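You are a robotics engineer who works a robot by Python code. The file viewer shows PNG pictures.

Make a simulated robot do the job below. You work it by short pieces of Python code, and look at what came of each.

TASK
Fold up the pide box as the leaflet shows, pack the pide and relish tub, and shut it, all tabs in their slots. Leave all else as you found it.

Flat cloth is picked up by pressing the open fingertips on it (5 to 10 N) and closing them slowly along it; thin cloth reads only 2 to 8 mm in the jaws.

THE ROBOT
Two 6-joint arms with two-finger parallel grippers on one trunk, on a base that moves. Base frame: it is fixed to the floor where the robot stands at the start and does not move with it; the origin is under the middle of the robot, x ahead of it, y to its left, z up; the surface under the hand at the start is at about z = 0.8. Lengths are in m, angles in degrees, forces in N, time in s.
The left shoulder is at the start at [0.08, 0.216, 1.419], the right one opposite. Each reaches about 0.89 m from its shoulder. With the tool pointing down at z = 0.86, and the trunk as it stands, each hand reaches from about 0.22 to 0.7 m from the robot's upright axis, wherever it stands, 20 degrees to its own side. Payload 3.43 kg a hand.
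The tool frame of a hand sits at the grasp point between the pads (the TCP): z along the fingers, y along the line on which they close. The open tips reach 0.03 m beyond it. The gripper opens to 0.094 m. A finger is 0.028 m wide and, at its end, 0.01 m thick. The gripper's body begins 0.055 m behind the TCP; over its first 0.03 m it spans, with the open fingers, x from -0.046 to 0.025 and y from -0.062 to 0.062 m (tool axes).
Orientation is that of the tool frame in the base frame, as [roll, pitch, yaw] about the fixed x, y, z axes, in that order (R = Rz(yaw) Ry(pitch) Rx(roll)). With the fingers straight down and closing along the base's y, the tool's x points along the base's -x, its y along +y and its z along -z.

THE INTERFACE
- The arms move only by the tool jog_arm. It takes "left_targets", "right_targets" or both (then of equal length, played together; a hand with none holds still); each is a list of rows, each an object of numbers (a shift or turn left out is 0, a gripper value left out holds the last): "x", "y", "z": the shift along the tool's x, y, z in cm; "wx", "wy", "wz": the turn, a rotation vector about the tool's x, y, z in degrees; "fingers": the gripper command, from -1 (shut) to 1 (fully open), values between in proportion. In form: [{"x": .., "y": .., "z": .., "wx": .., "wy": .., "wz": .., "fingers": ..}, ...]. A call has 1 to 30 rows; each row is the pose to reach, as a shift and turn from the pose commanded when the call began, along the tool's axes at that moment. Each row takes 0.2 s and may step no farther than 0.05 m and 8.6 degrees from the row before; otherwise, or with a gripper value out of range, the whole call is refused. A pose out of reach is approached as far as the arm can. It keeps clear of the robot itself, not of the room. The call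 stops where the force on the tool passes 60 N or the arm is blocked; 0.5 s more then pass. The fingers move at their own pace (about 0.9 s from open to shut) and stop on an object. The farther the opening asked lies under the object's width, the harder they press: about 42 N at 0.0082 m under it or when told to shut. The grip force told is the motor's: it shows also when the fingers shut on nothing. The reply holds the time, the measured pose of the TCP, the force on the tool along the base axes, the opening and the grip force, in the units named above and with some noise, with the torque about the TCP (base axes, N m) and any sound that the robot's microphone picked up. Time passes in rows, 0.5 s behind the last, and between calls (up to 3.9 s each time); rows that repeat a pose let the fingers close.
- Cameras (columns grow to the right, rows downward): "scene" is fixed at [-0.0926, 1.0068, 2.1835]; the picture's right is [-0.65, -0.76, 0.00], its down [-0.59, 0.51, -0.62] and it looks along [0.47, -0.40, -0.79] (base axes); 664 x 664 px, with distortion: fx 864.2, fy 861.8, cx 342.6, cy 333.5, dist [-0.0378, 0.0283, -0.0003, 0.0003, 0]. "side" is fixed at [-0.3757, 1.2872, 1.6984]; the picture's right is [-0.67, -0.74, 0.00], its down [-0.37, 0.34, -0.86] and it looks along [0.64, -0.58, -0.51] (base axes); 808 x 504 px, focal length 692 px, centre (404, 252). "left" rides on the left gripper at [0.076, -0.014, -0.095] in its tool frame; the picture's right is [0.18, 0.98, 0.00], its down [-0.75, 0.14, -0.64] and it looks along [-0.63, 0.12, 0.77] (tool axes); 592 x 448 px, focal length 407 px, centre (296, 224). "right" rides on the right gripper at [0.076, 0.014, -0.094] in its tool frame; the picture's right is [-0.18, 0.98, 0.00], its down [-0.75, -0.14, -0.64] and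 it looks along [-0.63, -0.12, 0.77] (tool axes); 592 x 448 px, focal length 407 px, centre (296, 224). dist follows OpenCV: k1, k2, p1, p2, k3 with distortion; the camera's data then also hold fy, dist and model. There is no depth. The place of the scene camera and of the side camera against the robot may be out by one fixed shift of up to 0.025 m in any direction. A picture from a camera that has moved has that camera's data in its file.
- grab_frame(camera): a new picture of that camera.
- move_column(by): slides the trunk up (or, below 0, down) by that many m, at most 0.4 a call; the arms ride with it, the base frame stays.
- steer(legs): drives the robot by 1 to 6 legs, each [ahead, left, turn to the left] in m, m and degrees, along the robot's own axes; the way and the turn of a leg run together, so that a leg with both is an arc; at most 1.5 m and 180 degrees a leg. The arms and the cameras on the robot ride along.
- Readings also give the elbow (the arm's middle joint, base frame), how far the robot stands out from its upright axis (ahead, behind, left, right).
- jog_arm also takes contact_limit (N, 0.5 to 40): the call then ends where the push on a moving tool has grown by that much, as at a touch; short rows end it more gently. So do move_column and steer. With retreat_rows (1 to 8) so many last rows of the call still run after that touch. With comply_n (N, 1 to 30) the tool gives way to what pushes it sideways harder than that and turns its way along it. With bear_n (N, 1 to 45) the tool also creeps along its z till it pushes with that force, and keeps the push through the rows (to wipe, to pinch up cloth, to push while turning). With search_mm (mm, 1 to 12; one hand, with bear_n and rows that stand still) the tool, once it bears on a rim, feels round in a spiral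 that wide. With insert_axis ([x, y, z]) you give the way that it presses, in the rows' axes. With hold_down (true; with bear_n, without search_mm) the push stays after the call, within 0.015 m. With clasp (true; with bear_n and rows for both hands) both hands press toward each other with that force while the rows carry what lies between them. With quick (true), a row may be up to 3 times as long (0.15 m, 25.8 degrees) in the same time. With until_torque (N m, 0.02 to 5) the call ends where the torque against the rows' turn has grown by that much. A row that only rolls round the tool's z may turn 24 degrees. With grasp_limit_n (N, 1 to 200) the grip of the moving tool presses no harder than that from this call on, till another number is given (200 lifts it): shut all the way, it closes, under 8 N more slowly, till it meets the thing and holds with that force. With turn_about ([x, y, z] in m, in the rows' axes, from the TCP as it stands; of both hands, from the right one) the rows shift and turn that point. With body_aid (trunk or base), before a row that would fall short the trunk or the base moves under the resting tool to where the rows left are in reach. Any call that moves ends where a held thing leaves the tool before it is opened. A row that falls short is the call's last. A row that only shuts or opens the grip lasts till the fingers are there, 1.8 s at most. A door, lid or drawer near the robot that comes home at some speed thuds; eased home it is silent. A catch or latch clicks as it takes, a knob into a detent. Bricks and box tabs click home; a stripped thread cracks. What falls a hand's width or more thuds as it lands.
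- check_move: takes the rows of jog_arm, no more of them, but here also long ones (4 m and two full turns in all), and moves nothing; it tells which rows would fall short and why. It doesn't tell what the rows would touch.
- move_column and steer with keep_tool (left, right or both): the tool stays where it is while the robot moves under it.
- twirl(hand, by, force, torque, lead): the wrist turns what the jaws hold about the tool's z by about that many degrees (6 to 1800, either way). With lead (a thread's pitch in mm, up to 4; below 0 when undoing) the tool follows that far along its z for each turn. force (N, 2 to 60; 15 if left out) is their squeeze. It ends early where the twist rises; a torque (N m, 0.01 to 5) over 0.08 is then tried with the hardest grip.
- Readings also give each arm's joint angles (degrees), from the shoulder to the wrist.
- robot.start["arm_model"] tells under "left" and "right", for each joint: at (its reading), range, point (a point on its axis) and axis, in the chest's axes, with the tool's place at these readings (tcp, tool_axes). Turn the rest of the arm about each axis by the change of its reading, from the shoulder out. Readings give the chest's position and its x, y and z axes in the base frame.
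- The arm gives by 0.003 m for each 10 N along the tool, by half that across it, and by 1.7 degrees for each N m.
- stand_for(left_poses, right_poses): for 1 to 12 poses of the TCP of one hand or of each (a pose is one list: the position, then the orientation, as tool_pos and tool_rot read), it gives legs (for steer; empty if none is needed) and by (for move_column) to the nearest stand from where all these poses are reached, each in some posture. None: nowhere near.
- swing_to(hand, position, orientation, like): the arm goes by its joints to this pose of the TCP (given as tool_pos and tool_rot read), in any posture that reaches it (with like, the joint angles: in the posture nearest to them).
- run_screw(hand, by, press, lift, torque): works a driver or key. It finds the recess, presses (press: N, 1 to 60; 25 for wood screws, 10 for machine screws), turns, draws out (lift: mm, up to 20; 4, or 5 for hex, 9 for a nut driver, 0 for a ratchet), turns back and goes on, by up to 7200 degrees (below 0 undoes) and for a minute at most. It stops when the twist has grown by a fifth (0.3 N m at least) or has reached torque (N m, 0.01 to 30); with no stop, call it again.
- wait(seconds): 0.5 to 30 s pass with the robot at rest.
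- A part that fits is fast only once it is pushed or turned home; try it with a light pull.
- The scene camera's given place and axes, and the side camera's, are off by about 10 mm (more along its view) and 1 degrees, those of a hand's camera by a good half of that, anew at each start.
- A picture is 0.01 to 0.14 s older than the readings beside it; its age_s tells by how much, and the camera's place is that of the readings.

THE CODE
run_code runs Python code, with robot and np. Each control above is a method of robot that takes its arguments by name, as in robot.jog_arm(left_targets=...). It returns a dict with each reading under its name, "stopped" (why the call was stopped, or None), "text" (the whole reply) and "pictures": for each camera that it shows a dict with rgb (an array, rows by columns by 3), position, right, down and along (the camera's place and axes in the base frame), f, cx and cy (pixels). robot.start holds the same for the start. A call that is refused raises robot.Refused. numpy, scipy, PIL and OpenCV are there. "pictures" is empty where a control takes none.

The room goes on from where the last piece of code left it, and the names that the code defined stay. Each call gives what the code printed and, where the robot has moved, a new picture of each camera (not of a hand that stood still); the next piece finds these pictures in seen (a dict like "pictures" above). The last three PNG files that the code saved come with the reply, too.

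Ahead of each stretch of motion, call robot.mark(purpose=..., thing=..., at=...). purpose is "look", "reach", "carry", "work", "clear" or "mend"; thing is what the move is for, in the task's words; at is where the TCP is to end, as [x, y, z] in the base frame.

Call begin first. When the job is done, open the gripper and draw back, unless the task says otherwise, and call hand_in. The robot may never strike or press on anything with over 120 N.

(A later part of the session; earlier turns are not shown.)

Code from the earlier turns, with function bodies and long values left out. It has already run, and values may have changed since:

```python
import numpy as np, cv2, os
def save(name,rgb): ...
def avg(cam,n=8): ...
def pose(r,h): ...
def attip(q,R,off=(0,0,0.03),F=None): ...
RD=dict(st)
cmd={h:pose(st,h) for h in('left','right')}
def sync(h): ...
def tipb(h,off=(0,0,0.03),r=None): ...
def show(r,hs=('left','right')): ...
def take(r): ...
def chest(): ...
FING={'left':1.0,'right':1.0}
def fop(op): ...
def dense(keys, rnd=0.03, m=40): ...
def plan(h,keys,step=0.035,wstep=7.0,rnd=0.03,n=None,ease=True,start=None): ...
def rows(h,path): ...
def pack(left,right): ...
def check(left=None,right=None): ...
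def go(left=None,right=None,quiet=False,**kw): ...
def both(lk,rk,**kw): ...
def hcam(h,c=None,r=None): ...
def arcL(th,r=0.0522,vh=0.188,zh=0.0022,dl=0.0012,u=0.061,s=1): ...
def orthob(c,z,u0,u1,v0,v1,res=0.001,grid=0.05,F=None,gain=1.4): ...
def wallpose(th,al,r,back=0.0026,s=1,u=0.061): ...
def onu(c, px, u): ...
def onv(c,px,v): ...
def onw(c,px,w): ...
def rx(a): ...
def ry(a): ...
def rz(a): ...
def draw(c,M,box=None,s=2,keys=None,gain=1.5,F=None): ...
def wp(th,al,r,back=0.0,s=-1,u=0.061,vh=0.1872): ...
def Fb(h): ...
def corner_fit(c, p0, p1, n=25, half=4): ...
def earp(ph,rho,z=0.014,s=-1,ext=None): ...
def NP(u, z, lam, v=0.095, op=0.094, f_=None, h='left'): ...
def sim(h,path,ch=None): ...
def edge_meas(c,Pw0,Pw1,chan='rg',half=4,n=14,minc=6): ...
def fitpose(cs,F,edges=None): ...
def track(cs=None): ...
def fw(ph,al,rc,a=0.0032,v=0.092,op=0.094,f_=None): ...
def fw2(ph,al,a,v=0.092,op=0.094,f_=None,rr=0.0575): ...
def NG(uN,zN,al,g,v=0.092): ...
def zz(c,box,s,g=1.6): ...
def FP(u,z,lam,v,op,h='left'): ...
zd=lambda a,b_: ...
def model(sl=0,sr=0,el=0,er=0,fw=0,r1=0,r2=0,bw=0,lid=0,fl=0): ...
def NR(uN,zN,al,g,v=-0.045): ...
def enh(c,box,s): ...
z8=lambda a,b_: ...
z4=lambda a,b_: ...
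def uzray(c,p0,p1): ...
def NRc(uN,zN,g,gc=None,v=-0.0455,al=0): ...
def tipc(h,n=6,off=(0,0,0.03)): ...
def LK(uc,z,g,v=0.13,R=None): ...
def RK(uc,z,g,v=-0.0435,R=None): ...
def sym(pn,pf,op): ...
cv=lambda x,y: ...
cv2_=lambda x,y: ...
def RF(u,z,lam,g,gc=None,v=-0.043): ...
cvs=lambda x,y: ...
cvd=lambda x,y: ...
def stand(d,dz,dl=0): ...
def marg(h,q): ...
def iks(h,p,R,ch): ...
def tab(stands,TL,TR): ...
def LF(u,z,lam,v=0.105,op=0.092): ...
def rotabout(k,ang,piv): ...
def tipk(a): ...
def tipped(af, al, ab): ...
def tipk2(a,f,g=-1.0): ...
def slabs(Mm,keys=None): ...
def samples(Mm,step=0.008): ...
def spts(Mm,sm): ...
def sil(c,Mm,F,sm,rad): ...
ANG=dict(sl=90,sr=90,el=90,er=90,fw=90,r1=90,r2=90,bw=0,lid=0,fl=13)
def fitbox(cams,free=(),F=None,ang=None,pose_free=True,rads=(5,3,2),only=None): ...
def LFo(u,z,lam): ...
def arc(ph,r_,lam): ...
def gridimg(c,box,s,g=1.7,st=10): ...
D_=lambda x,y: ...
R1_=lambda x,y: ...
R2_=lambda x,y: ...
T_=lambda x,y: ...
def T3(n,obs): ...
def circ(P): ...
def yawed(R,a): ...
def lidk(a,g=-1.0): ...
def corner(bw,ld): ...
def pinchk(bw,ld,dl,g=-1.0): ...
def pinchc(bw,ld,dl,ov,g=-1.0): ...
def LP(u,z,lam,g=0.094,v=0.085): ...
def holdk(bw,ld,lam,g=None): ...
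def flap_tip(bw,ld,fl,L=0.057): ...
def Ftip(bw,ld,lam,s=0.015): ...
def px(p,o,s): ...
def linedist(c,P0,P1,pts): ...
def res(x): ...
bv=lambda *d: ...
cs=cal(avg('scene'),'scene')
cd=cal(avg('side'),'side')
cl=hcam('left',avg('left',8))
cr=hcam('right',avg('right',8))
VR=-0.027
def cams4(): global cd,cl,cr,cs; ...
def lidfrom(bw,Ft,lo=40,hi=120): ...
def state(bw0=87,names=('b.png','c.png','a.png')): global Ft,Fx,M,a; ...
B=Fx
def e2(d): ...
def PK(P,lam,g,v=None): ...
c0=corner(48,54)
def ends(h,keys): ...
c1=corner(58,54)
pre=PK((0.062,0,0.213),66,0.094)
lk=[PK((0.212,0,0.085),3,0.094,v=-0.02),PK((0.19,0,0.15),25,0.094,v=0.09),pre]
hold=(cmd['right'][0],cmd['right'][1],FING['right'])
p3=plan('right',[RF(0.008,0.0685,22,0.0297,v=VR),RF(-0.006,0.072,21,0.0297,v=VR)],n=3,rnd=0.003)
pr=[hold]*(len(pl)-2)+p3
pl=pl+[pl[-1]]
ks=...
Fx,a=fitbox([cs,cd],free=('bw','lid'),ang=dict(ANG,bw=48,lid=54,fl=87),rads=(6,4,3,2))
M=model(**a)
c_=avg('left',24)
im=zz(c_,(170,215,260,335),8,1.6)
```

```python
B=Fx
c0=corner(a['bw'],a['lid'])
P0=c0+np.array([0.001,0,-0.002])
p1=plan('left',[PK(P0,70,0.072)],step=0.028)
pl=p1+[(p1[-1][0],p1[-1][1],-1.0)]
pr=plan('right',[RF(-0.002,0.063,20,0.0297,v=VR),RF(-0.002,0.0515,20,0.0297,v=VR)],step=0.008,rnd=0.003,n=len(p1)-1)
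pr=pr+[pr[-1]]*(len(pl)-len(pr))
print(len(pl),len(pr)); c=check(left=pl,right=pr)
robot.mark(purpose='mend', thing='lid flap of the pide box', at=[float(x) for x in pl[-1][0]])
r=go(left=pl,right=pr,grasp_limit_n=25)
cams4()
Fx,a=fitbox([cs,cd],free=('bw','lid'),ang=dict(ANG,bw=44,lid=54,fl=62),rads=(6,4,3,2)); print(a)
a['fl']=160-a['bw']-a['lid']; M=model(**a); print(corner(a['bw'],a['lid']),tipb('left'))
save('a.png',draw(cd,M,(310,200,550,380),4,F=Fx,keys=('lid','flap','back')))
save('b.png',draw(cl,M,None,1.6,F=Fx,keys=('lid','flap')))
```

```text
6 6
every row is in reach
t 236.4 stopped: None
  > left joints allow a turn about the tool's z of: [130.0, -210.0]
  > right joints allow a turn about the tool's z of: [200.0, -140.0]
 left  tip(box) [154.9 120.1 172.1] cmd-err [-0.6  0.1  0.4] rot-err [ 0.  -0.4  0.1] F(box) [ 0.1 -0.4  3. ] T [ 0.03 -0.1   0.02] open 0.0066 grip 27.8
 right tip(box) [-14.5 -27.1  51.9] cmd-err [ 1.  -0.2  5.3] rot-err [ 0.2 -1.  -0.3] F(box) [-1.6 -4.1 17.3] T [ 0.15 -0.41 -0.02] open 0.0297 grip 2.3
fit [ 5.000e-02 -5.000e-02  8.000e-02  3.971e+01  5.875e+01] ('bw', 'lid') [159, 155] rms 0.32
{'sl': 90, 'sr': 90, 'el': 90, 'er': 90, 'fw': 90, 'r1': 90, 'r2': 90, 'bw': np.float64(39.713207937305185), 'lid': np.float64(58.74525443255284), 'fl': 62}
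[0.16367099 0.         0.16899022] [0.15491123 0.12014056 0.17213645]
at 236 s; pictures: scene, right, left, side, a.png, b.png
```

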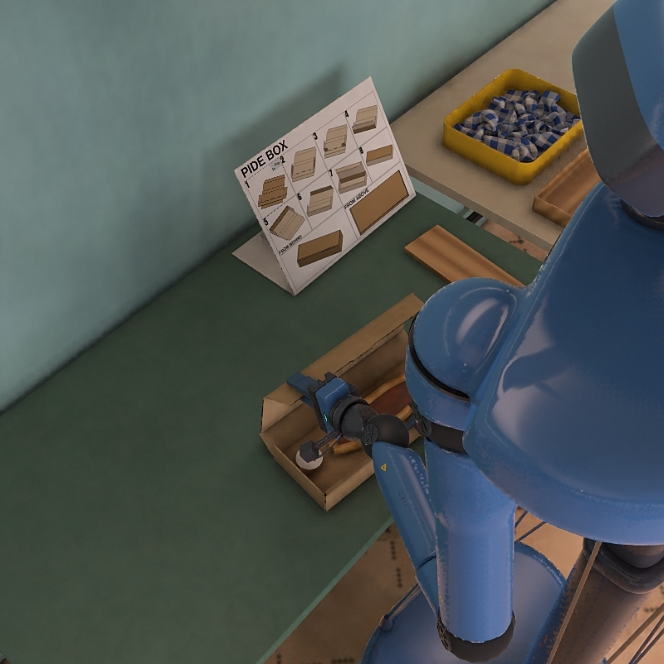

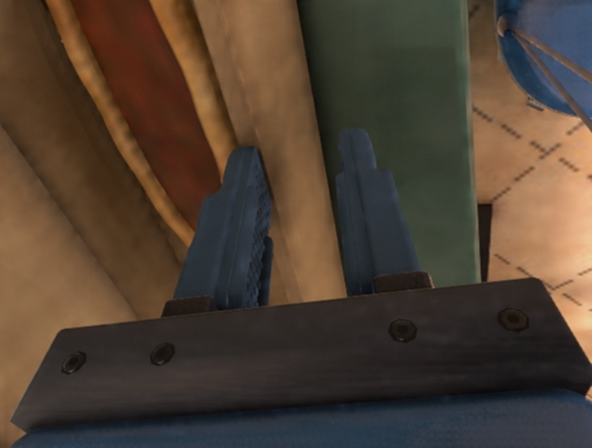

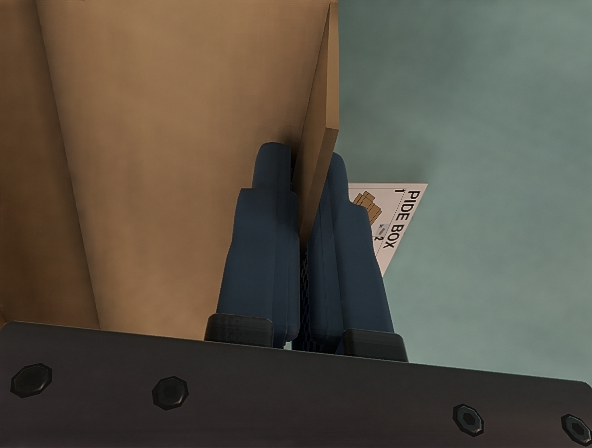

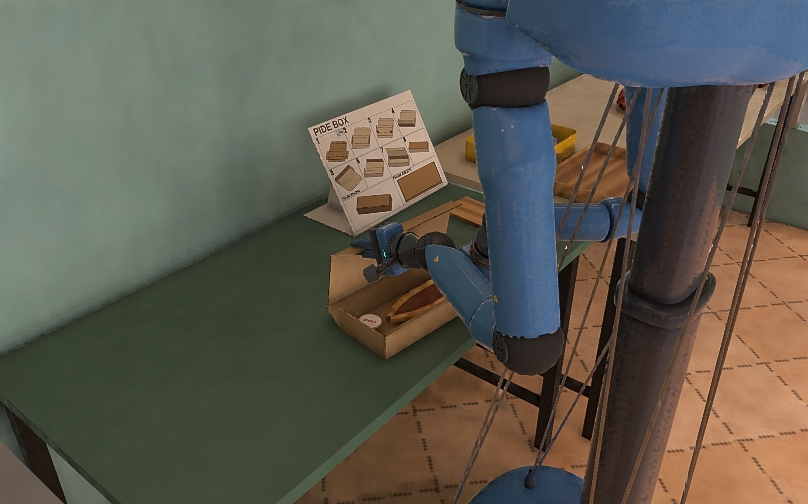

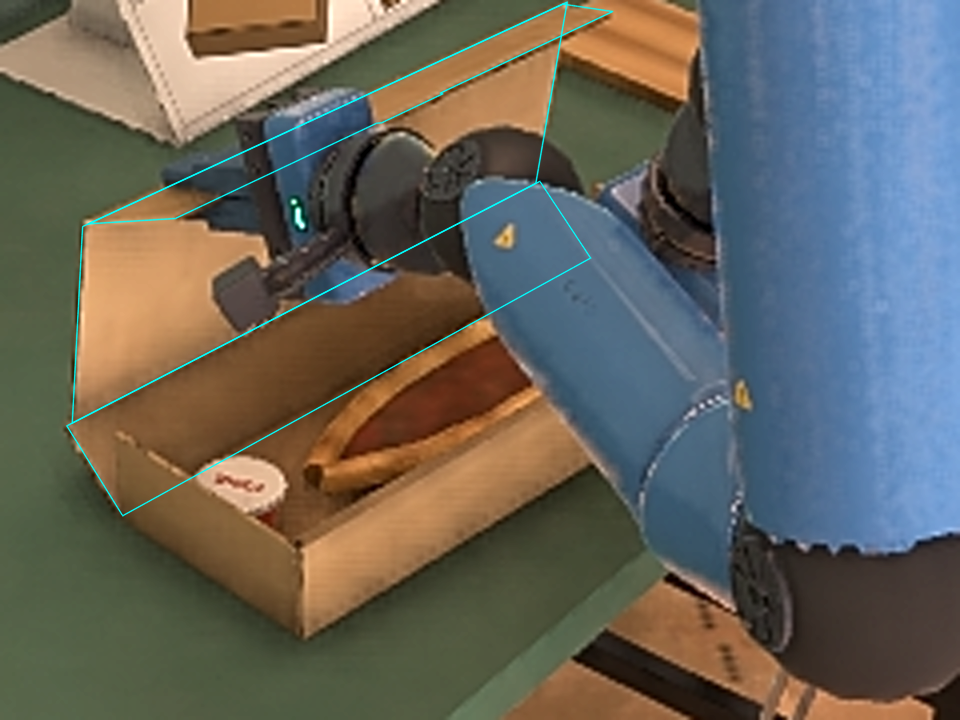

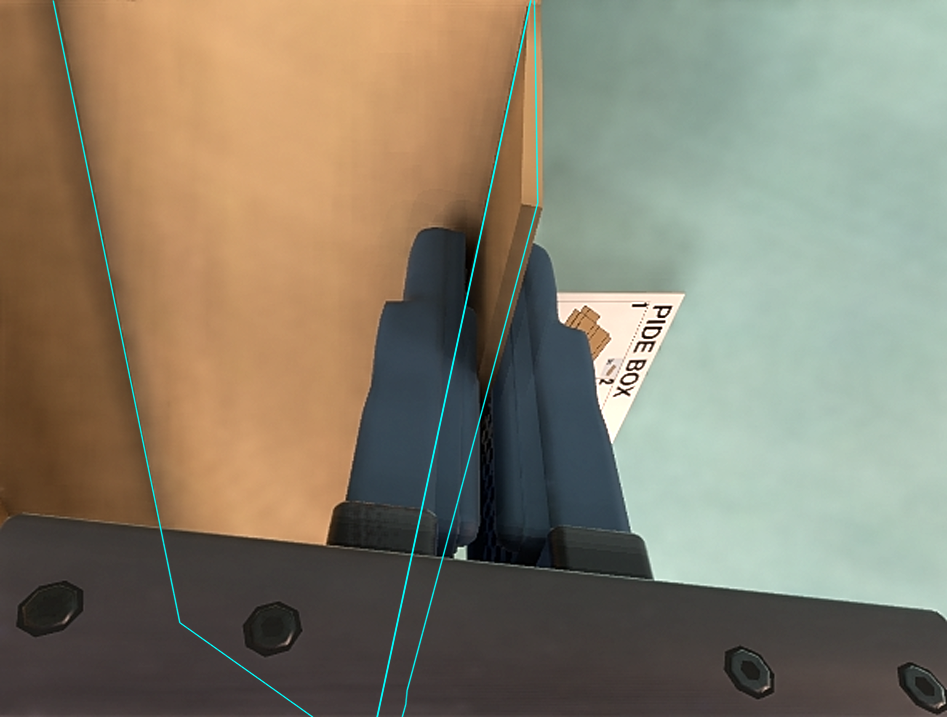

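```python
r=robot.grab_frame(camera='side'); print([k for k in r])
def FT(h,n=30):
    Fs=[];Ts=[]
    for i in range(n):
        r=robot.grab_frame(camera='side')
        if h+'_wrist_force' not in r: return None
        Fs.append(r[h+'_wrist_force']); Ts.append(r[h+'_torque'])
    return np.mean(Fs,0)@B.R,np.mean(Ts,0)@B.R,np.std(Fs,0),np.std(Ts,0),r['time']
print(FT('left'))
```

```text
['stopped', 'text', 'taken', 'pictures']
None
at 236 s; pictures: none, as the robot has not moved
```

```python
DC=0.0093
def PC(bw,ld,lam,off=(0.0005,0,-0.0004)):
    k=PK(corner(bw,ld)+DC*e2(90+lam)+np.array(off),lam,0.0); return (k[0],k[1],-1.0)
def Mcorner():
    p,R=pose(RD,'left'); F_=Fb('left'); T_=np.array(RD['left_torque'])@B.R
    cpos=B.b(p+R@np.array([0,0,0.03+DC])); r_=B.b(p)-cpos
    return 'corner',np.round(cpos,4),'M(open+)',round(float((T_+np.cross(r_,F_))[1]),3),'F',np.round(F_,1)
print(Mcorner())
ks=[PC(44,57,52),PC(48,56,36),PC(51,55,20)]
pl=plan('left',ks,step=0.02,wstep=7,rnd=0.002); print(len(pl))
c=check(left=pl)
robot.mark(purpose='mend', thing='lid flap of the pide box', at=[float(x) for x in pl[-1][0]])
r=go(left=pl,until_torque=0.8)
print(Mcorner())
cams4()
Fx,a=fitbox([cs,cd],free=('bw','lid','fl'),ang=dict(ANG,bw=51,lid=55,fl=5),rads=(6,4,3,2)); print(a)
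M=model(**a); print(corner(a['bw'],a['lid']),tipb('left'))
save('a.png',draw(cd,M,(310,180,550,380),4,F=Fx,keys=('lid','flap','back')))
save('b.png',draw(cl,M,None,1.6,F=Fx,keys=('lid','flap')))
```

```text
('corner', array([0.1637, 0.1201, 0.169 ]), 'M(open+)', 0.011, 'F', array([ 0.1, -0.4,  3. ]))
9
every row is in reach
t 238.5 stopped: None
  > left joints allow a turn about the tool's z of: [90.0, -250.0]
 left  tip(box) [136.1 120.4 182.3] cmd-err [-0.   0.6  0.8] rot-err [-0.2 -0.1 -0. ] F(box) [ 0.5  1.8 -0.2] T [-0.06 -0.14  0.02] open 0.0065 grip 27.7
 right tip(box) [-14.4 -27.1  51.9] cmd-err [ 1.1 -0.1  5.3] rot-err [ 0.1 -0.9 -0.1] F(box) [-3.  -4.7 17. ] T [ 0.09 -0.38 -0.07] open 0.0297 grip 2.0
('corner', array([0.1393, 0.1204, 0.1736]), 'M(open+)', -0.123, 'F', array([ 0.5,  1.8, -0.2]))
fit [ 0.48 -0.11  0.21 51.59 54.32  4.63] ('bw', 'lid', 'fl') [85, 100] rms 0.29
{'sl': 90, 'sr': 90, 'el': 90, 'er': 90, 'fw': 90, 'r1': 90, 'r2': 90, 'bw': np.float64(51.59194855884519), 'lid': np.float64(54.32272088354253), 'fl': np.float64(4.629249280465405)}
[0.13847536 0.         0.17356339] [0.13607637 0.12044485 0.18232734]
at 239 s; pictures: scene, left, side, a.png, b.png
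```

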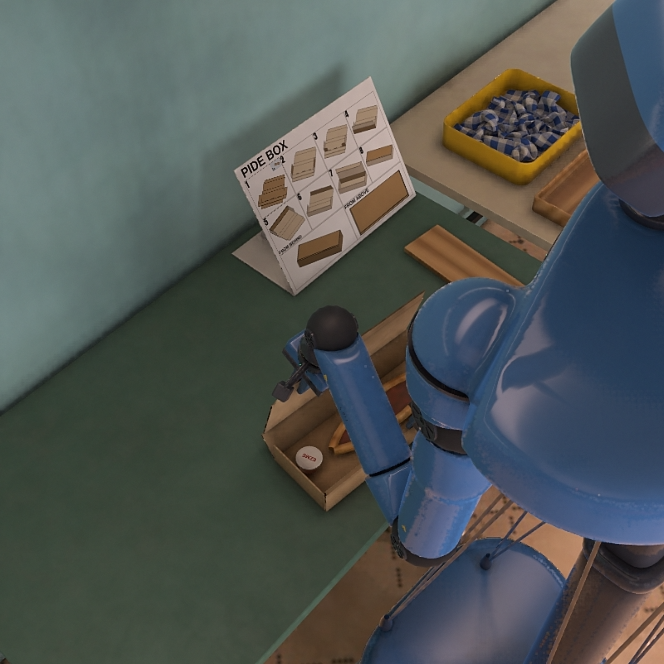

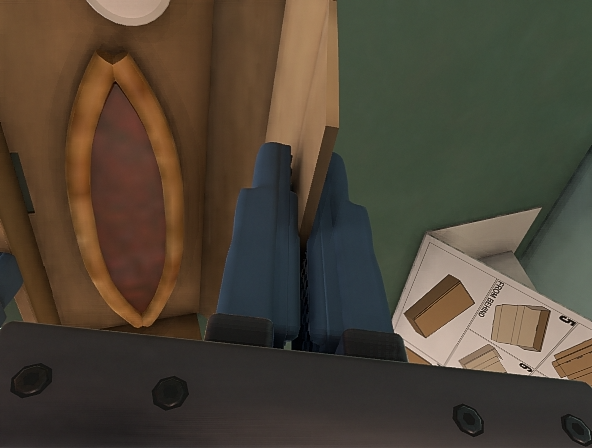

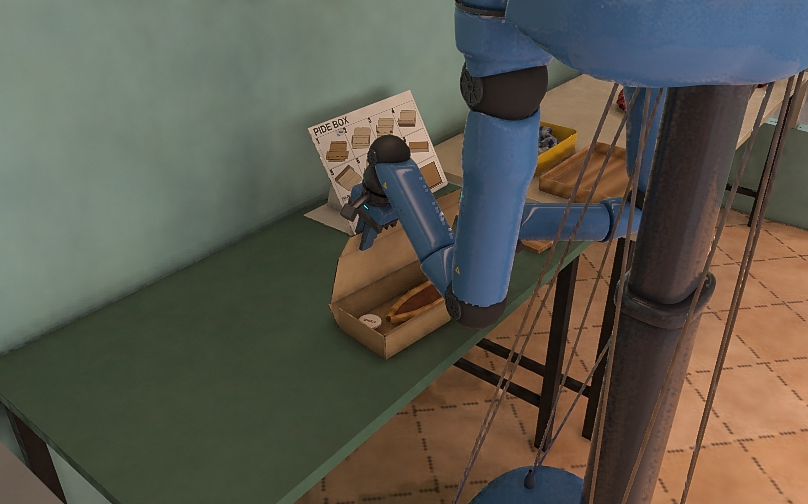

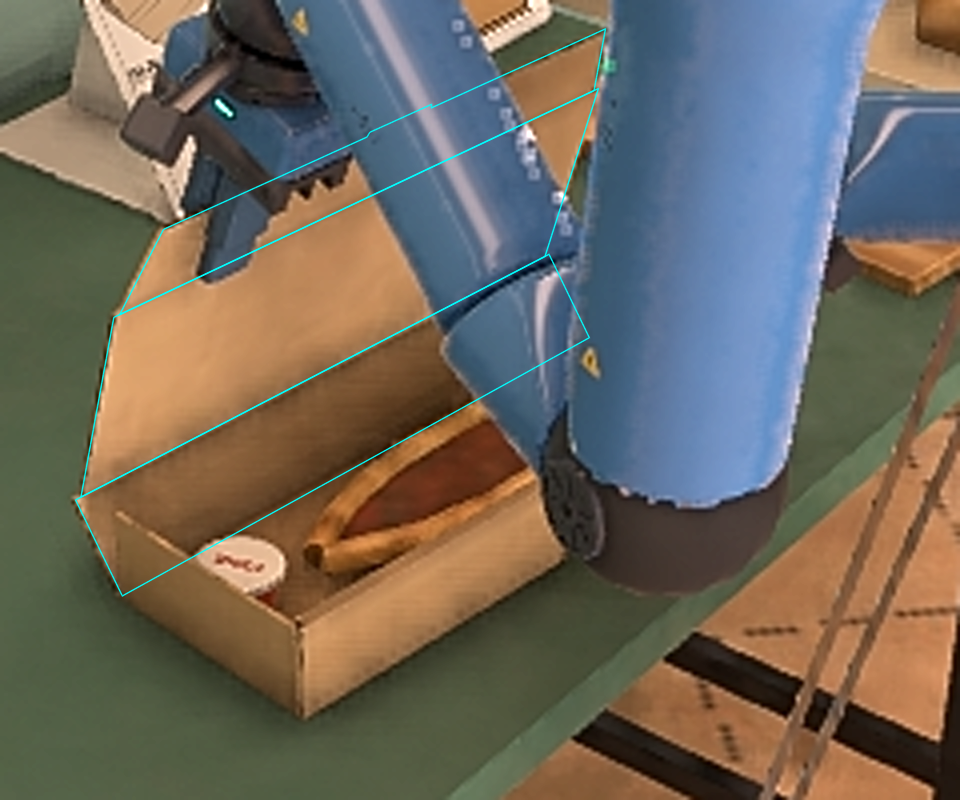

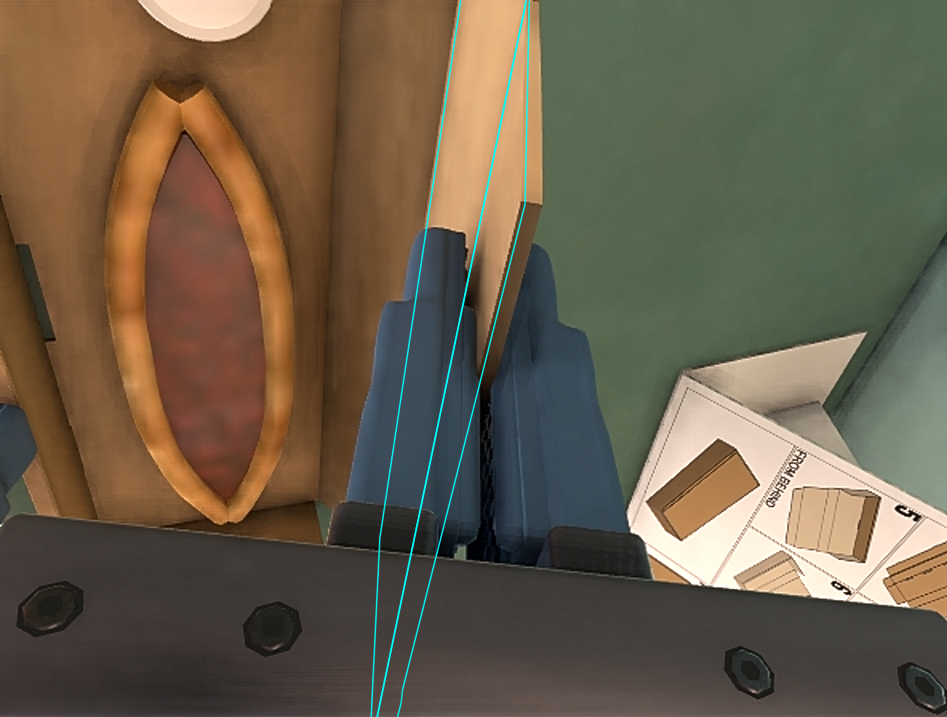

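```python
p0,Rl=cmd['left']
sh=bv(0.008,0,0.001)
pl=[(p0+sh*0.5,Rl,fop(0.022)),(p0+sh,Rl,fop(0.040)),(p0+sh,Rl,fop(0.040))]
robot.mark(purpose='mend', thing='lid flap of the pide box', at=[float(x) for x in pl[-1][0]])
r=go(left=pl)
cams4()
Fx,a=fitbox([cs,cd],free=('bw','lid','fl'),ang=dict(ANG,bw=47,lid=53,fl=40),rads=(8,6,4,3,2)); print(a)
M=model(**a); print(corner(a['bw'],a['lid']),tipb('left'))
save('a.png',draw(cd,M,(310,180,550,380),4,F=Fx,keys=('lid','flap','back')))
save('b.png',draw(cl,M,None,1.6,F=Fx,keys=('lid','flap')))
```

```text
t 239.9 stopped: None
  > left joints allow a turn about the tool's z of: [90.0, -250.0]
 left  tip(box) [143.8 120.1 181.2] cmd-err [-0.2  0.  -1.3] rot-err [0.2 0.1 0.1] F(box) [0.3 0.9 0.6] T [-0.03  0.01  0.04] open 0.0405 grip 0.0
 right tip(box) [-14.5 -27.1  51.9] cmd-err [ 1.  -0.1  5.3] rot-err [ 0.1 -0.9 -0.1] F(box) [-2.6 -4.5 18.3] T [ 0.11 -0.38 -0.06] open 0.0297 grip 1.8
fit [ 0.81 -0.26  0.28 47.67 52.33 37.56] ('bw', 'lid', 'fl') [109, 109] rms 0.31
{'sl': 90, 'sr': 90, 'el': 90, 'er': 90, 'fw': 90, 'r1': 90, 'r2': 90, 'bw': np.float64(47.66617492698802), 'lid': np.float64(52.33359367948446), 'fl': np.float64(37.56218115598776)}
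[0.1547288  0.         0.17410623] [0.14376321 0.12014002 0.18119153]
at 240 s; pictures: scene, left, side, a.png, b.png
```

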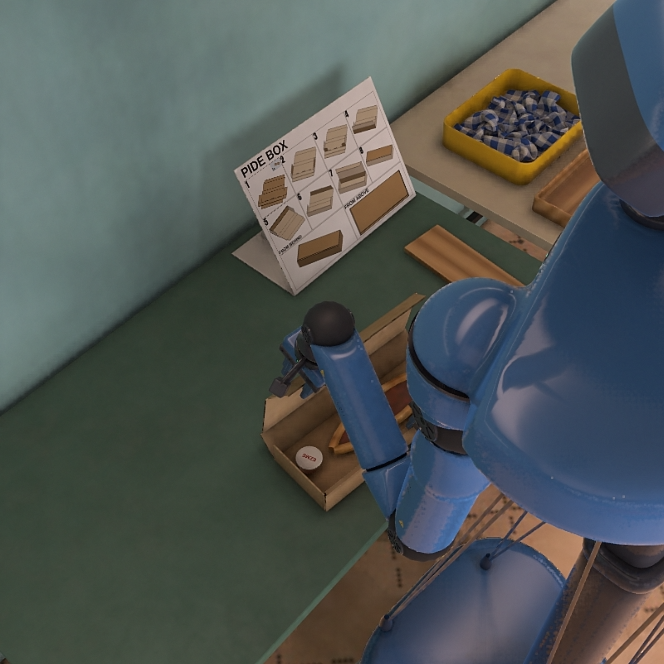

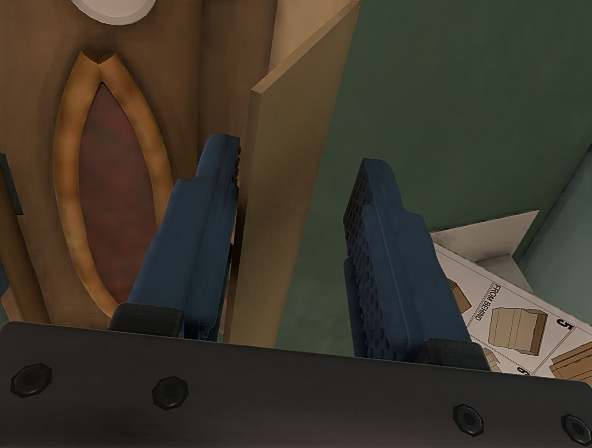

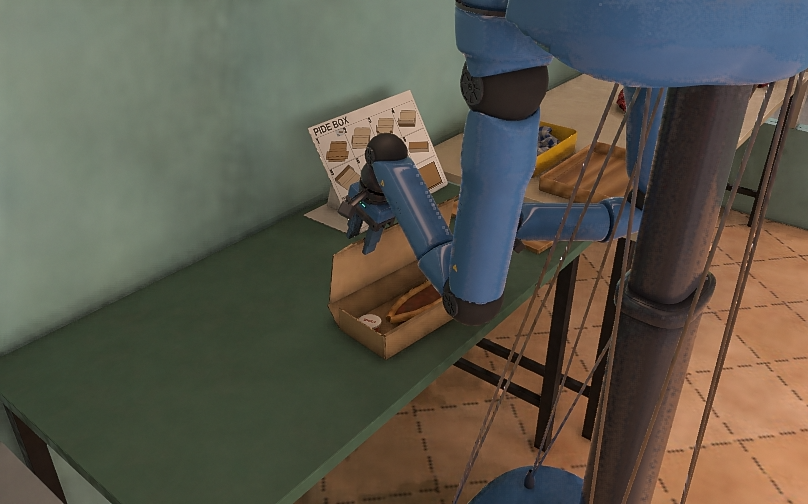

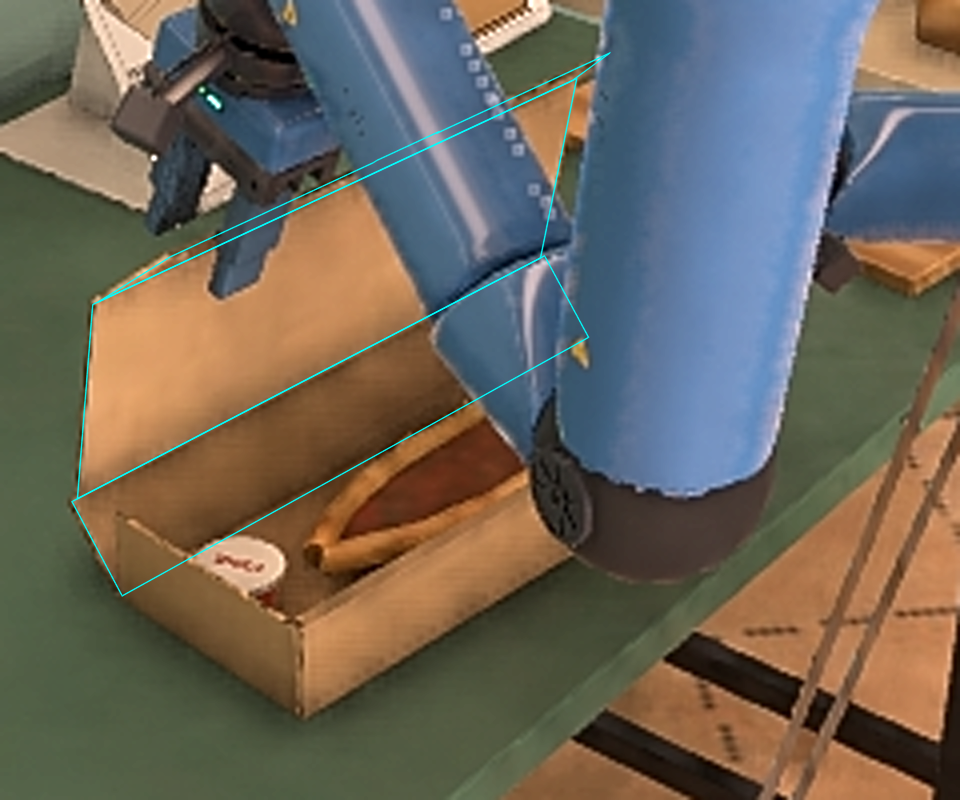

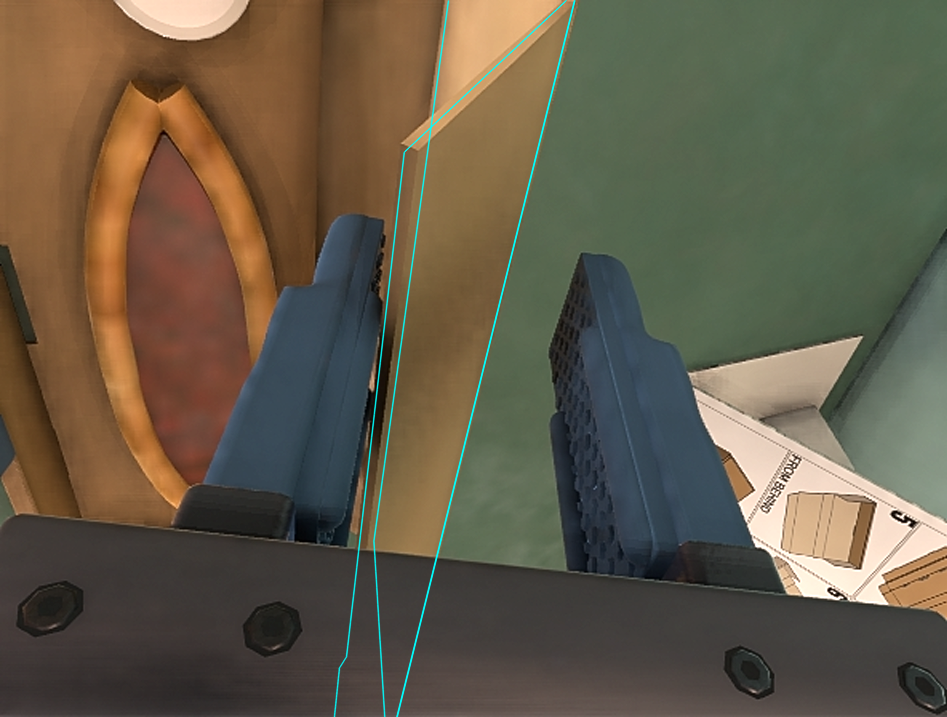

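```python
import math,time
def segseg(p,q,a,b):
    # closest points between two 2-D segments (complex numbers), no crossing assumed
    best=None
    for x,(s0,s1),flip in ((p,(a,b),0),(q,(a,b),0),(a,(p,q),1),(b,(p,q),1)):
        d=s1-s0; t=((x-s0)*d.conjugate()).real/(abs(d)**2); t=0 if t<0 else 1 if t>1 else t
        y=s0+t*d; dist=abs(x-y)
        if best is None or dist<best[0]: best=(dist,y,x) if flip else (dist,x,y)
    return best
def chain(q):
    h1=0.1395+0.002j; h2=h1+0.0567*np.exp(1j*q[0]); c=h2+0.1315*np.exp(1j*(q[0]+q[1])); t=c+0.0545*np.exp(1j*(q[0]+q[1]+q[2]))
    return h1,complex(h2),complex(c),complex(t)
def finger_segs(P,lam,g):
    up_=np.exp(1j*math.radians(90+lam)); ax=np.exp(1j*math.radians(lam)); r=0.002; S=[]
    for sg in (-1,1):
        i=P+sg*ax*(g/2+r)+up_*r; o=P+sg*ax*(g/2+0.010-r)+up_*r
        S+= [(complex(i),complex(i+0.08*up_)),(complex(o),complex(o+0.08*up_))]
    return S
def sim(path,q0,rest,mu=0.6,muw=0.5,k=(.0049,.0042,.004),f=0.025,Y=42,hard=0.0,T=0.2,stop=None,log=1,dt=4e-4):
    # path: rows (u,z,lam,g) of the tip centre; first-order (damped) dynamics solved semi-implicitly
    q=np.radians(np.array(q0,float)); r=np.array(rest,float); k=np.array(k); br={}; fr=np.zeros(3); out=[]; K=6000.; 
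    walls=[(0.0043+0.0j,0.0043+0.057j),(-0.0013+0.057j,0.0043+0.057j),(-0.0013+0j,-0.0013+0.057j),(0.004-0.0012j,0.14-0.0012j)]
    for n,(A,Bq) in enumerate(zip(path[:-1],path[1:])):
        ns=40; prev=None
        for j in range(ns):
            w=(j+1)/ns; u,z,lam,g=[x+(y-x)*w for x,y in zip(A[:4],Bq[:4])]
            w0=j/ns; u0,z0,lam0,g0=[x+(y-x)*w0 for x,y in zip(A[:4],Bq[:4])]
            S=finger_segs(u+1j*z,lam,g); S0=finger_segs(u0+1j*z0,lam0,g0)
            st=None if len(Bq)<5 else (A[4] if len(A)>4 else Bq[4])*(1-w)+Bq[4]*w
            qs=q.copy(); cons={}
            for it in range(12):
                h1,h2,c,t=chain(q); H=np.diag(k*57.3+0.05); deg=np.degrees(q)
                dq=q-qs; frn=np.clip(fr+dq*3.0,-f,f); H+=np.diag(np.where(abs(frn)<f,3.0,0.3))
                sp=k*np.clip(deg-r,-32,Y+hard*np.maximum(deg-90,0))
                gm=np.array([-(0.094*((h1+h2)/2-h1).real+0.213*((h2+c)/2-h1).real+0.082*((c+t)/2-h1).real),-(0.213*((h2+c)/2-h2).real+0.082*((c+t)/2-h2).real),-0.082*((t-c)/2).real])
                tau=-sp-frn+gm-0.05*dq; cons={}
                if st is not None and deg[0]<st: tau[0]+=20*math.radians(st-deg[0]); H[0,0]+=20
                for li,(p_,q_) in ((1,(h2,c)),(2,(c,t))):
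                    for si,(a_,b_) in enumerate(S+walls):
                        d,x,y=segseg(p_,q_,a_,b_); pen=0.0033-d
                        if pen<=0 or d<1e-9: continue
                        nn=(x-y)/d; tt=nn*1j; J=[(x-h)*1j for h in (h1,h2,c)[:li+1]]+[0]*(2-li)
                        Jn=np.array([(v*nn.conjugate()).real for v in J]); Jt=np.array([(v*tt.conjugate()).real for v in J])
                        if si<4:
                            s_=abs(y-a_)/abs(b_-a_); mv=(a_+(b_-a_)*s_)-(S0[si][0]+(S0[si][1]-S0[si][0])*s_); m=mu
                        else: mv=0; m=muw
                        N=K*pen; sl=br.get((li,si),0)+Jt@dq-(mv*tt.conjugate()).real; ft=-K*sl; stick=abs(ft)<=m*N
                        if not stick: ft=math.copysign(m*N,ft)
                        tau+=Jn*N+Jt*ft; H+=K*np.outer(Jn,Jn)+(K if stick else K*0.25)*np.outer(Jt,Jt); cons[(li,si)]=(N,ft)
                d=np.linalg.solve(H,tau); mx=np.abs(d).max(); q=q+d*min(1,0.006/(mx+1e-12))
                if mx<2e-5: break
            br={kk:-v[1]/K for kk,v in cons.items()}; fr=frn; deg=np.degrees(q)
            r=np.clip(r,deg-(Y+hard*np.maximum(deg-90,0)),deg+32)
        h1,h2,c,t=chain(q); out.append((deg.copy(),c,t,cons))
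        if log: print(n+1,np.round(deg,1),'c %.4f %.4f tip %.4f %.4f'%(c.real,c.imag,t.real,t.imag),{('LF'[kk[0]-1]+['Ni','No','Fi','Fo','W','R','O','B'][kk[1]]):(round(v[0],1),round(v[1]/v[0],2)) for kk,v in cons.items()})
    return out
def Npath(keys,n=3):
    # keys: N inner tip (u,z), lam, g -> rows of the tip centre
    ks=[(u+g/2*math.cos(math.radians(l)),z+g/2*math.sin(math.radians(l)),l,g) for u,z,l,g in keys]; out=[ks[0]]
    for A,Bq in zip(ks[:-1],ks[1:]):
        for j in range(n): out.append(tuple(x+(y-x)*(j+1)/n for x,y in zip(A,Bq)))
    return out
t0=time.time()
keys=[(0.137,0.215,20,0.04),(0.10,0.185,20,0.04),(0.065,0.15,20,0.04),(0.04,0.115,20,0.04),(0.026,0.085,20,0.04),(0.018,0.072,20,0.04)]
o=sim(Npath(keys,2),(47,53,36),(48,52,36))
print(time.time()-t0)
```

```text
1 [47.5 58.3 36.3] c 0.1420 0.1704 tip 0.0990 0.2038 {'FNo': (0.4, 0.6)}
2 [49.8 65.  36.7] c 0.1210 0.1647 tip 0.0731 0.1907 {'FNo': (0.7, 0.6)}
3 [50.6 73.3 39.3] c 0.1022 0.1550 tip 0.0500 0.1707 {'FNo': (1.2, 0.6)}
4 [51.7 80.8 42.1] c 0.0857 0.1434 tip 0.0315 0.1485 {'FNo': (1.6, np.float64(0.54))}
5 [52.3 87.8 44.7] c 0.0732 0.1311 tip 0.0189 0.1265 {'FNo': (2.0, np.float64(0.49))}
6 [55.4 92.8 45.4] c 0.0600 0.1179 tip 0.0070 0.1051 {'FNo': (2.1, np.float64(0.42))}
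7 [56.5 98.  45.6] c 0.0521 0.1058 tip 0.0009 0.0870 {'FNi': (1.1, np.float64(0.14)), 'FNo': (1.0, 0.6)}
8 [ 59.3 101.9  45.4] c 0.0440 0.0932 tip -0.0048 0.0687 {'FNi': (2.0, np.float64(0.27))}
9 [ 62.1 102.2  45.3] c 0.0394 0.0876 tip -0.0079 0.0607 {'FNi': (1.8, np.float64(0.19))}
10 [ 64.5 103.   42. ] c 0.0355 0.0815 tip -0.0119 0.0546 {'FNi': (3.8, np.float64(-0.25)), 'FR': (1.0, -0.5), 'FO': (1.0, -0.5)}
0.9497683048248291
at 240 s; pictures: none, as the robot has not moved
```

```python
def tryp(keys,n=2,sets=None,**kw):
    P=Npath(keys,n)
    for mu,kk,f in sets or [(0.35,(.0049,.0042,.004),0.025),(0.6,(.0049,.0042,.004),0.025),(1.0,(.0049,.0042,.004),0.025),(0.6,(.0049,.0049,.0025),0.04),(0.6,(.004,.004,.005),0.01)]:
        o=sim(P,(47,53,36),(48,52,36),mu=mu,k=kk,f=f,log=0,**kw)
        zs=[x[2].imag for x in o]; i=next((i for i,z in enumerate(zs) if z<0.064),len(o)-1)
        print(mu,kk,f,'entry',np.round(o[i][0]),'tip %.4f %.4f'%(o[i][2].real,o[i][2].imag),'| end',np.round(o[-1][0]),'c %.4f %.4f tip %.4f %.4f'%(o[-1][1].real,o[-1][1].imag,o[-1][2].real,o[-1][2].imag),'max lid',round(max(x[0][1] for x in o)),[('LF'[kk[0]-1]+['Ni','No','Fi','Fo','W','R','O','B'][kk[1]]) for kk in o[-1][3]])
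keys=[(0.131,0.212,20,0.04),(0.095,0.172,20,0.04),(0.062,0.132,20,0.04),(0.040,0.097,20,0.04),(0.029,0.075,20,0.04),(0.024,0.066,20,0.04)]
o=sim(Npath(keys,2),(47,53,36),(48,52,36))
tryp(keys)
```

```text
1 [48.1 61.5 36.4] c 0.1332 0.1681 tip 0.0880 0.1986 {'FNo': (0.6, 0.6)}
2 [50.2 70.4 37.1] c 0.1088 0.1587 tip 0.0584 0.1794 {'FNo': (1.1, 0.6)}
3 [50.3 80.8 39.1] c 0.0894 0.1448 tip 0.0357 0.1541 {'FNo': (1.8, 0.6)}
4 [51.  90.  40.9] c 0.0730 0.1289 tip 0.0185 0.1270 {'FNo': (2.2, np.float64(0.52))}
5 [52.  97.1 41.8] c 0.0616 0.1143 tip 0.0081 0.1040 {'FNo': (2.4, np.float64(0.48))}
6 [ 55.7 101.8  41.6] c 0.0500 0.0992 tip -0.0015 0.0814 {'FNi': (0.8, np.float64(0.01)), 'FNo': (1.4, 0.6)}
7 [ 58.1 104.6  41.4] c 0.0439 0.0893 tip -0.0058 0.0671 {'FNi': (2.1, np.float64(0.29))}
8 [ 60.9 107.2  36.5] c 0.0384 0.0787 tip -0.0111 0.0560 {'FNi': (3.3, np.float64(-0.15)), 'FNo': (0.4, np.float64(-0.17)), 'FR': (0.8, -0.5), 'FO': (0.8, -0.5)}
9 [ 61.8 109.1  27.8] c 0.0365 0.0729 tip -0.0152 0.0555 {'FNi': (2.5, np.float64(-0.4)), 'FNo': (3.4, np.float64(-0.18)), 'FR': (1.9, -0.5), 'FO': (1.9, -0.5)}
10 [ 62.8 110.9  17.3] c 0.0347 0.0668 tip -0.0188 0.0563 {'FNi': (2.0, -0.6), 'FNo': (7.6, np.float64(-0.28)), 'FR': (3.7, -0.5), 'FO': (3.7, -0.5)}
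0.35 (0.0049, 0.0042, 0.004) 0.025 entry [ 67. 100.  36.] tip -0.0165 0.0638 | end [ 71. 105.  15.] c 0.0272 0.0652 tip -0.0264 0.0550 max lid 105 ['FNi', 'FNo', 'FR', 'FO']
0.6 (0.0049, 0.0042, 0.004) 0.025 entry [ 61. 107.  36.] tip -0.0111 0.0560 | end [ 63. 111.  17.] c 0.0347 0.0668 tip -0.0188 0.0563 max lid 111 ['FNi', 'FNo', 'FR', 'FO']
1.0 (0.0049, 0.0042, 0.004) 0.025 entry [ 52. 108.  58.] tip 0.0080 0.0582 | end [ 53. 110.  58.] c 0.0470 0.0844 tip 0.0066 0.0478 max lid 110 ['LFi', 'FW']
0.6 (0.0049, 0.0049, 0.0025) 0.04 entry [ 61. 107.  37.] tip -0.0108 0.0560 | end [ 63. 111.  17.] c 0.0348 0.0668 tip -0.0187 0.0564 max lid 111 ['FNi', 'FNo', 'FR', 'FO']
0.6 (0.004, 0.004, 0.005) 0.01 entry [ 62. 106.  36.] tip -0.0129 0.0553 | end [ 65. 110.  17.] c 0.0328 0.0664 tip -0.0207 0.0560 max lid 110 ['FNi', 'FNo', 'FR', 'FO']
at 240 s; pictures: none, as the robot has not moved
```

```python
def run_set(P,rf,sets,q0=None,**kw):
    res=[]
    for mu,kk,f in sets:
        o=sim(P,q0 or (47,53,rf),(48,52,rf),mu=mu,k=kk,f=f,log=0,**kw)
        zs=[x[2].imag for x in o]; i=next((i for i,z in enumerate(zs) if z<0.063),len(o)-1)
        res.append((mu,np.round(o[i][0]),round(o[i][2].real,4),round(o[i][2].imag,4),'end',np.round(o[-1][0]),round(o[-1][1].real,4),round(o[-1][1].imag,4),round(o[-1][2].real,4),round(o[-1][2].imag,4),[('LF'[kk[0]-1]+['Ni','No','Fi','Fo','W','R','O','B'][kk[1]]) for kk in o[-1][3]]))
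    return res
K1=(.0049,.0042,.004)
SETS=[(0.3,K1,0.025),(0.5,K1,0.025),(1.0,K1,0.025),(0.5,(.0049,.0049,.0025),0.04),(0.5,(.004,.004,.005),0.01)]
def flappt(bw,ld,fl,t):
    h1,h2,c,tp=chain(np.radians([bw,ld,fl])); e=(tp-c)/abs(tp-c); p=c+e*t+e*(-1j)*0.0013; return (p.real,p.imag)
for rf in (36,50):
  for name,st in (('A',[(47,53,rf,.036),(56,62,rf+1,.036),(64,74,rf+4,.036),(66,88,rf+12,.038),(56,100,66,.04),(50,107,68,.04),(50,112,68,.04)]),
                ('B',[(47,53,rf,.036),(54,64,rf+2,.036),(58,78,rf+8,.036),(52,92,62,.038),(46,103,72,.04),(46,108,72,.04),(48,113,70,.04)])):
    keys=[flappt(*s)+(20,0.05) for s in st]; keys[0]=(keys[0][0]+0.004,keys[0][1]+0.006,20,0.05)
    print(rf,name,np.round(np.array(keys)[:,:2],3).tolist())
    for x in run_set(Npath(keys,3),rf,SETS): print('   ',x)
```

```text
36 A [[0.134, 0.205], [0.077, 0.182], [0.031, 0.144], [0.009, 0.098], [0.02, 0.077], [0.026, 0.069], [0.024, 0.056]]
    (0.3, array([69., 99., 43.]), -0.0158, 0.0545, 'end', array([ 61., 118.,  -9.]), 0.0354, 0.0542, -0.0182, 0.0638, ['FNi', 'FNo', 'FW', 'FR'])
    (0.5, array([ 57., 104.,  51.]), -0.0004, 0.0629, 'end', array([ 49., 116.,  28.]), 0.0493, 0.0787, -0.0037, 0.0661, ['LFi'])
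    (1.0, array([ 57., 104.,  51.]), -0.0002, 0.063, 'end', array([ 48., 117.,  28.]), 0.0506, 0.0785, -0.0025, 0.0662, ['LFi'])
    (0.5, array([62., 98., 62.]), 0.0016, 0.0599, 'end', array([ 40., 139., -18.]), 0.0516, 0.0421, 0.0004, 0.0605, ['FNo', 'FW', 'FR'])
    (0.5, array([ 58., 105.,  47.]), -0.0028, 0.0627, 'end', array([ 41., 132.,  -1.]), 0.0513, 0.0537, -0.0028, 0.0603, ['FNi', 'FNo', 'FW', 'FR', 'FO'])
36 B [[0.134, 0.205], [0.079, 0.18], [0.039, 0.143], [0.033, 0.108], [0.035, 0.085], [0.032, 0.073], [0.027, 0.057]]
    (0.3, array([ 63., 104.,  39.]), -0.0121, 0.0576, 'end', array([ 65., 116., -17.]), 0.0324, 0.0511, -0.0199, 0.0663, ['FNo', 'FW', 'FR'])
    (0.5, array([ 55., 108.,  45.]), -0.0015, 0.0614, 'end', array([ 54., 126., -14.]), 0.0415, 0.0492, -0.0112, 0.0633, ['FNo', 'FW', 'FR'])
    (1.0, array([ 47., 111.,  58.]), 0.0124, 0.0619, 'end', array([ 50., 116.,  57.]), 0.0483, 0.0766, 0.0087, 0.0391, ['FNi'])
    (0.5, array([ 53., 103.,  69.]), 0.0148, 0.0616, 'end', array([ 57., 110.,  68.]), 0.0425, 0.079, 0.0114, 0.0343, ['FNi'])
    (0.5, array([ 54., 109.,  45.]), -0.001, 0.0621, 'end', array([ 53., 126., -13.]), 0.0425, 0.0497, -0.0105, 0.0627, ['FNo', 'FW', 'FR'])
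50 A [[0.129, 0.198], [0.074, 0.173], [0.031, 0.135], [0.013, 0.09], [0.02, 0.077], [0.026, 0.069], [0.024, 0.056]]
    (0.3, array([62., 97., 66.]), 0.0054, 0.0613, 'end', array([ 58., 109.,  67.]), 0.0418, 0.0799, 0.0096, 0.0359, ['LFi', 'FNi'])
    (0.5, array([62., 97., 66.]), 0.0048, 0.0608, 'end', array([ 57., 110.,  66.]), 0.0424, 0.0799, 0.0096, 0.0364, ['LFi', 'FNi'])
    (1.0, array([62., 97., 65.]), 0.004, 0.0603, 'end', array([ 48., 117.,  31.]), 0.0503, 0.0785, -0.0021, 0.0634, ['LFi'])
    (0.5, array([66., 92., 75.]), 0.0078, 0.0596, 'end', array([ 63., 105.,  75.]), 0.0371, 0.0807, 0.0122, 0.0322, ['LFi', 'FNi'])
    (0.5, array([ 61., 100.,  59.]), 0.0007, 0.06, 'end', array([ 55., 112.,  33.]), 0.0446, 0.0794, -0.0068, 0.0612, ['LFi'])
50 B [[0.129, 0.198], [0.076, 0.172], [0.04, 0.134], [0.033, 0.108], [0.035, 0.085], [0.032, 0.073], [0.027, 0.057]]
    (0.3, array([ 52., 103.,  69.]), 0.0158, 0.0628, 'end', array([ 56., 110.,  68.]), 0.0436, 0.0801, 0.0122, 0.0356, ['FNi'])
    (0.5, array([ 52., 104.,  71.]), 0.0172, 0.0595, 'end', array([ 55., 111.,  68.]), 0.045, 0.0809, 0.0128, 0.0369, ['LFi', 'FNi'])
    (1.0, array([ 52., 104.,  71.]), 0.0174, 0.0596, 'end', array([ 54., 111.,  68.]), 0.0452, 0.0811, 0.0129, 0.0372, ['LFi', 'FNi'])
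    (0.5, array([59., 96., 84.]), 0.0215, 0.0613, 'end', array([ 60., 106.,  77.]), 0.0397, 0.0818, 0.0155, 0.033, ['LFi', 'FNi'])
    (0.5, array([ 50., 107.,  66.]), 0.0146, 0.0594, 'end', array([ 54., 112.,  65.]), 0.0452, 0.0794, 0.0112, 0.0367, ['FNi'])
at 240 s; pictures: none, as the robot has not moved
```

```python
cnow=corner(a['bw'],a['lid'])+np.array([0.0008,0,0])
p1=plan('left',[PK(cnow+0.008*e2(132)+np.array([0,0,-0.0005]),42,0.022)],step=0.02,wstep=8)
p1=p1+[(p1[-1][0],p1[-1][1],-1.0)]
DC=0.0085
p2=plan('left',[PC(39,45,55),PC(31,37,69)],step=0.026,wstep=7,rnd=0.004,start=p1[-1])
pl=p1+p2; print(len(p1),len(p2))
c=check(left=pl)
robot.mark(purpose='mend', thing='lid flap of the pide box', at=[float(x) for x in pl[-1][0]])
r=go(left=pl)
print(Mcorner())
cams4()
Fx,a=fitbox([cs,cd],free=('bw','lid'),ang=dict(ANG,bw=31,lid=37,fl=91),rads=(6,4,3,2)); a['fl']=159-a['bw']-a['lid']; print(a)
M=model(**a); print(corner(a['bw'],a['lid']),tipb('left'))
save('a.png',draw(cd,M,(280,180,550,380),3.5,F=Fx,keys=('lid','flap','back')))
save('b.png',draw(cl,M,None,1.6,F=Fx,keys=('lid','flap')))
```

```text
5 6
every row is in reach
t 243.5 stopped: None
  > left joints allow a turn about the tool's z of: [110.0, -220.0]
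 left  tip(box) [231.3 118.6 156.3] cmd-err [ 1.2 -1.3  0. ] rot-err [ 0.   0.3 -0. ] F(box) [-0.5 -0.9  0.1] T [-0.01  0.12  0.07] open 0.0066 grip 32.0
 right tip(box) [-14.6 -27.   51.9] cmd-err [ 0.9 -0.1  5.3] rot-err [ 0.1 -0.9 -0. ] F(box) [-1.9 -1.7 17. ] T [-0.22 -0.4  -0.08] open 0.0297 grip 1.9
('corner', array([0.2392, 0.1186, 0.1532]), 'M(open+)', 0.116, 'F', array([-0.5, -0.9,  0.1]))
fit [ 6.200e-01 -3.000e-02  1.700e-01  2.830e+01  3.857e+01] ('bw', 'lid') [174, 109] rms 0.31
{'sl': 90, 'sr': 90, 'el': 90, 'er': 90, 'fw': 90, 'r1': 90, 'r2': 90, 'bw': np.float64(28.29550171658121), 'lid': np.float64(38.567623322990514), 'fl': np.float64(92.13687496042827)}
[0.24137039 0.         0.15044388] [0.23130547 0.11864623 0.15630246]
at 244 s; pictures: scene, left, side, a.png, b.png
```

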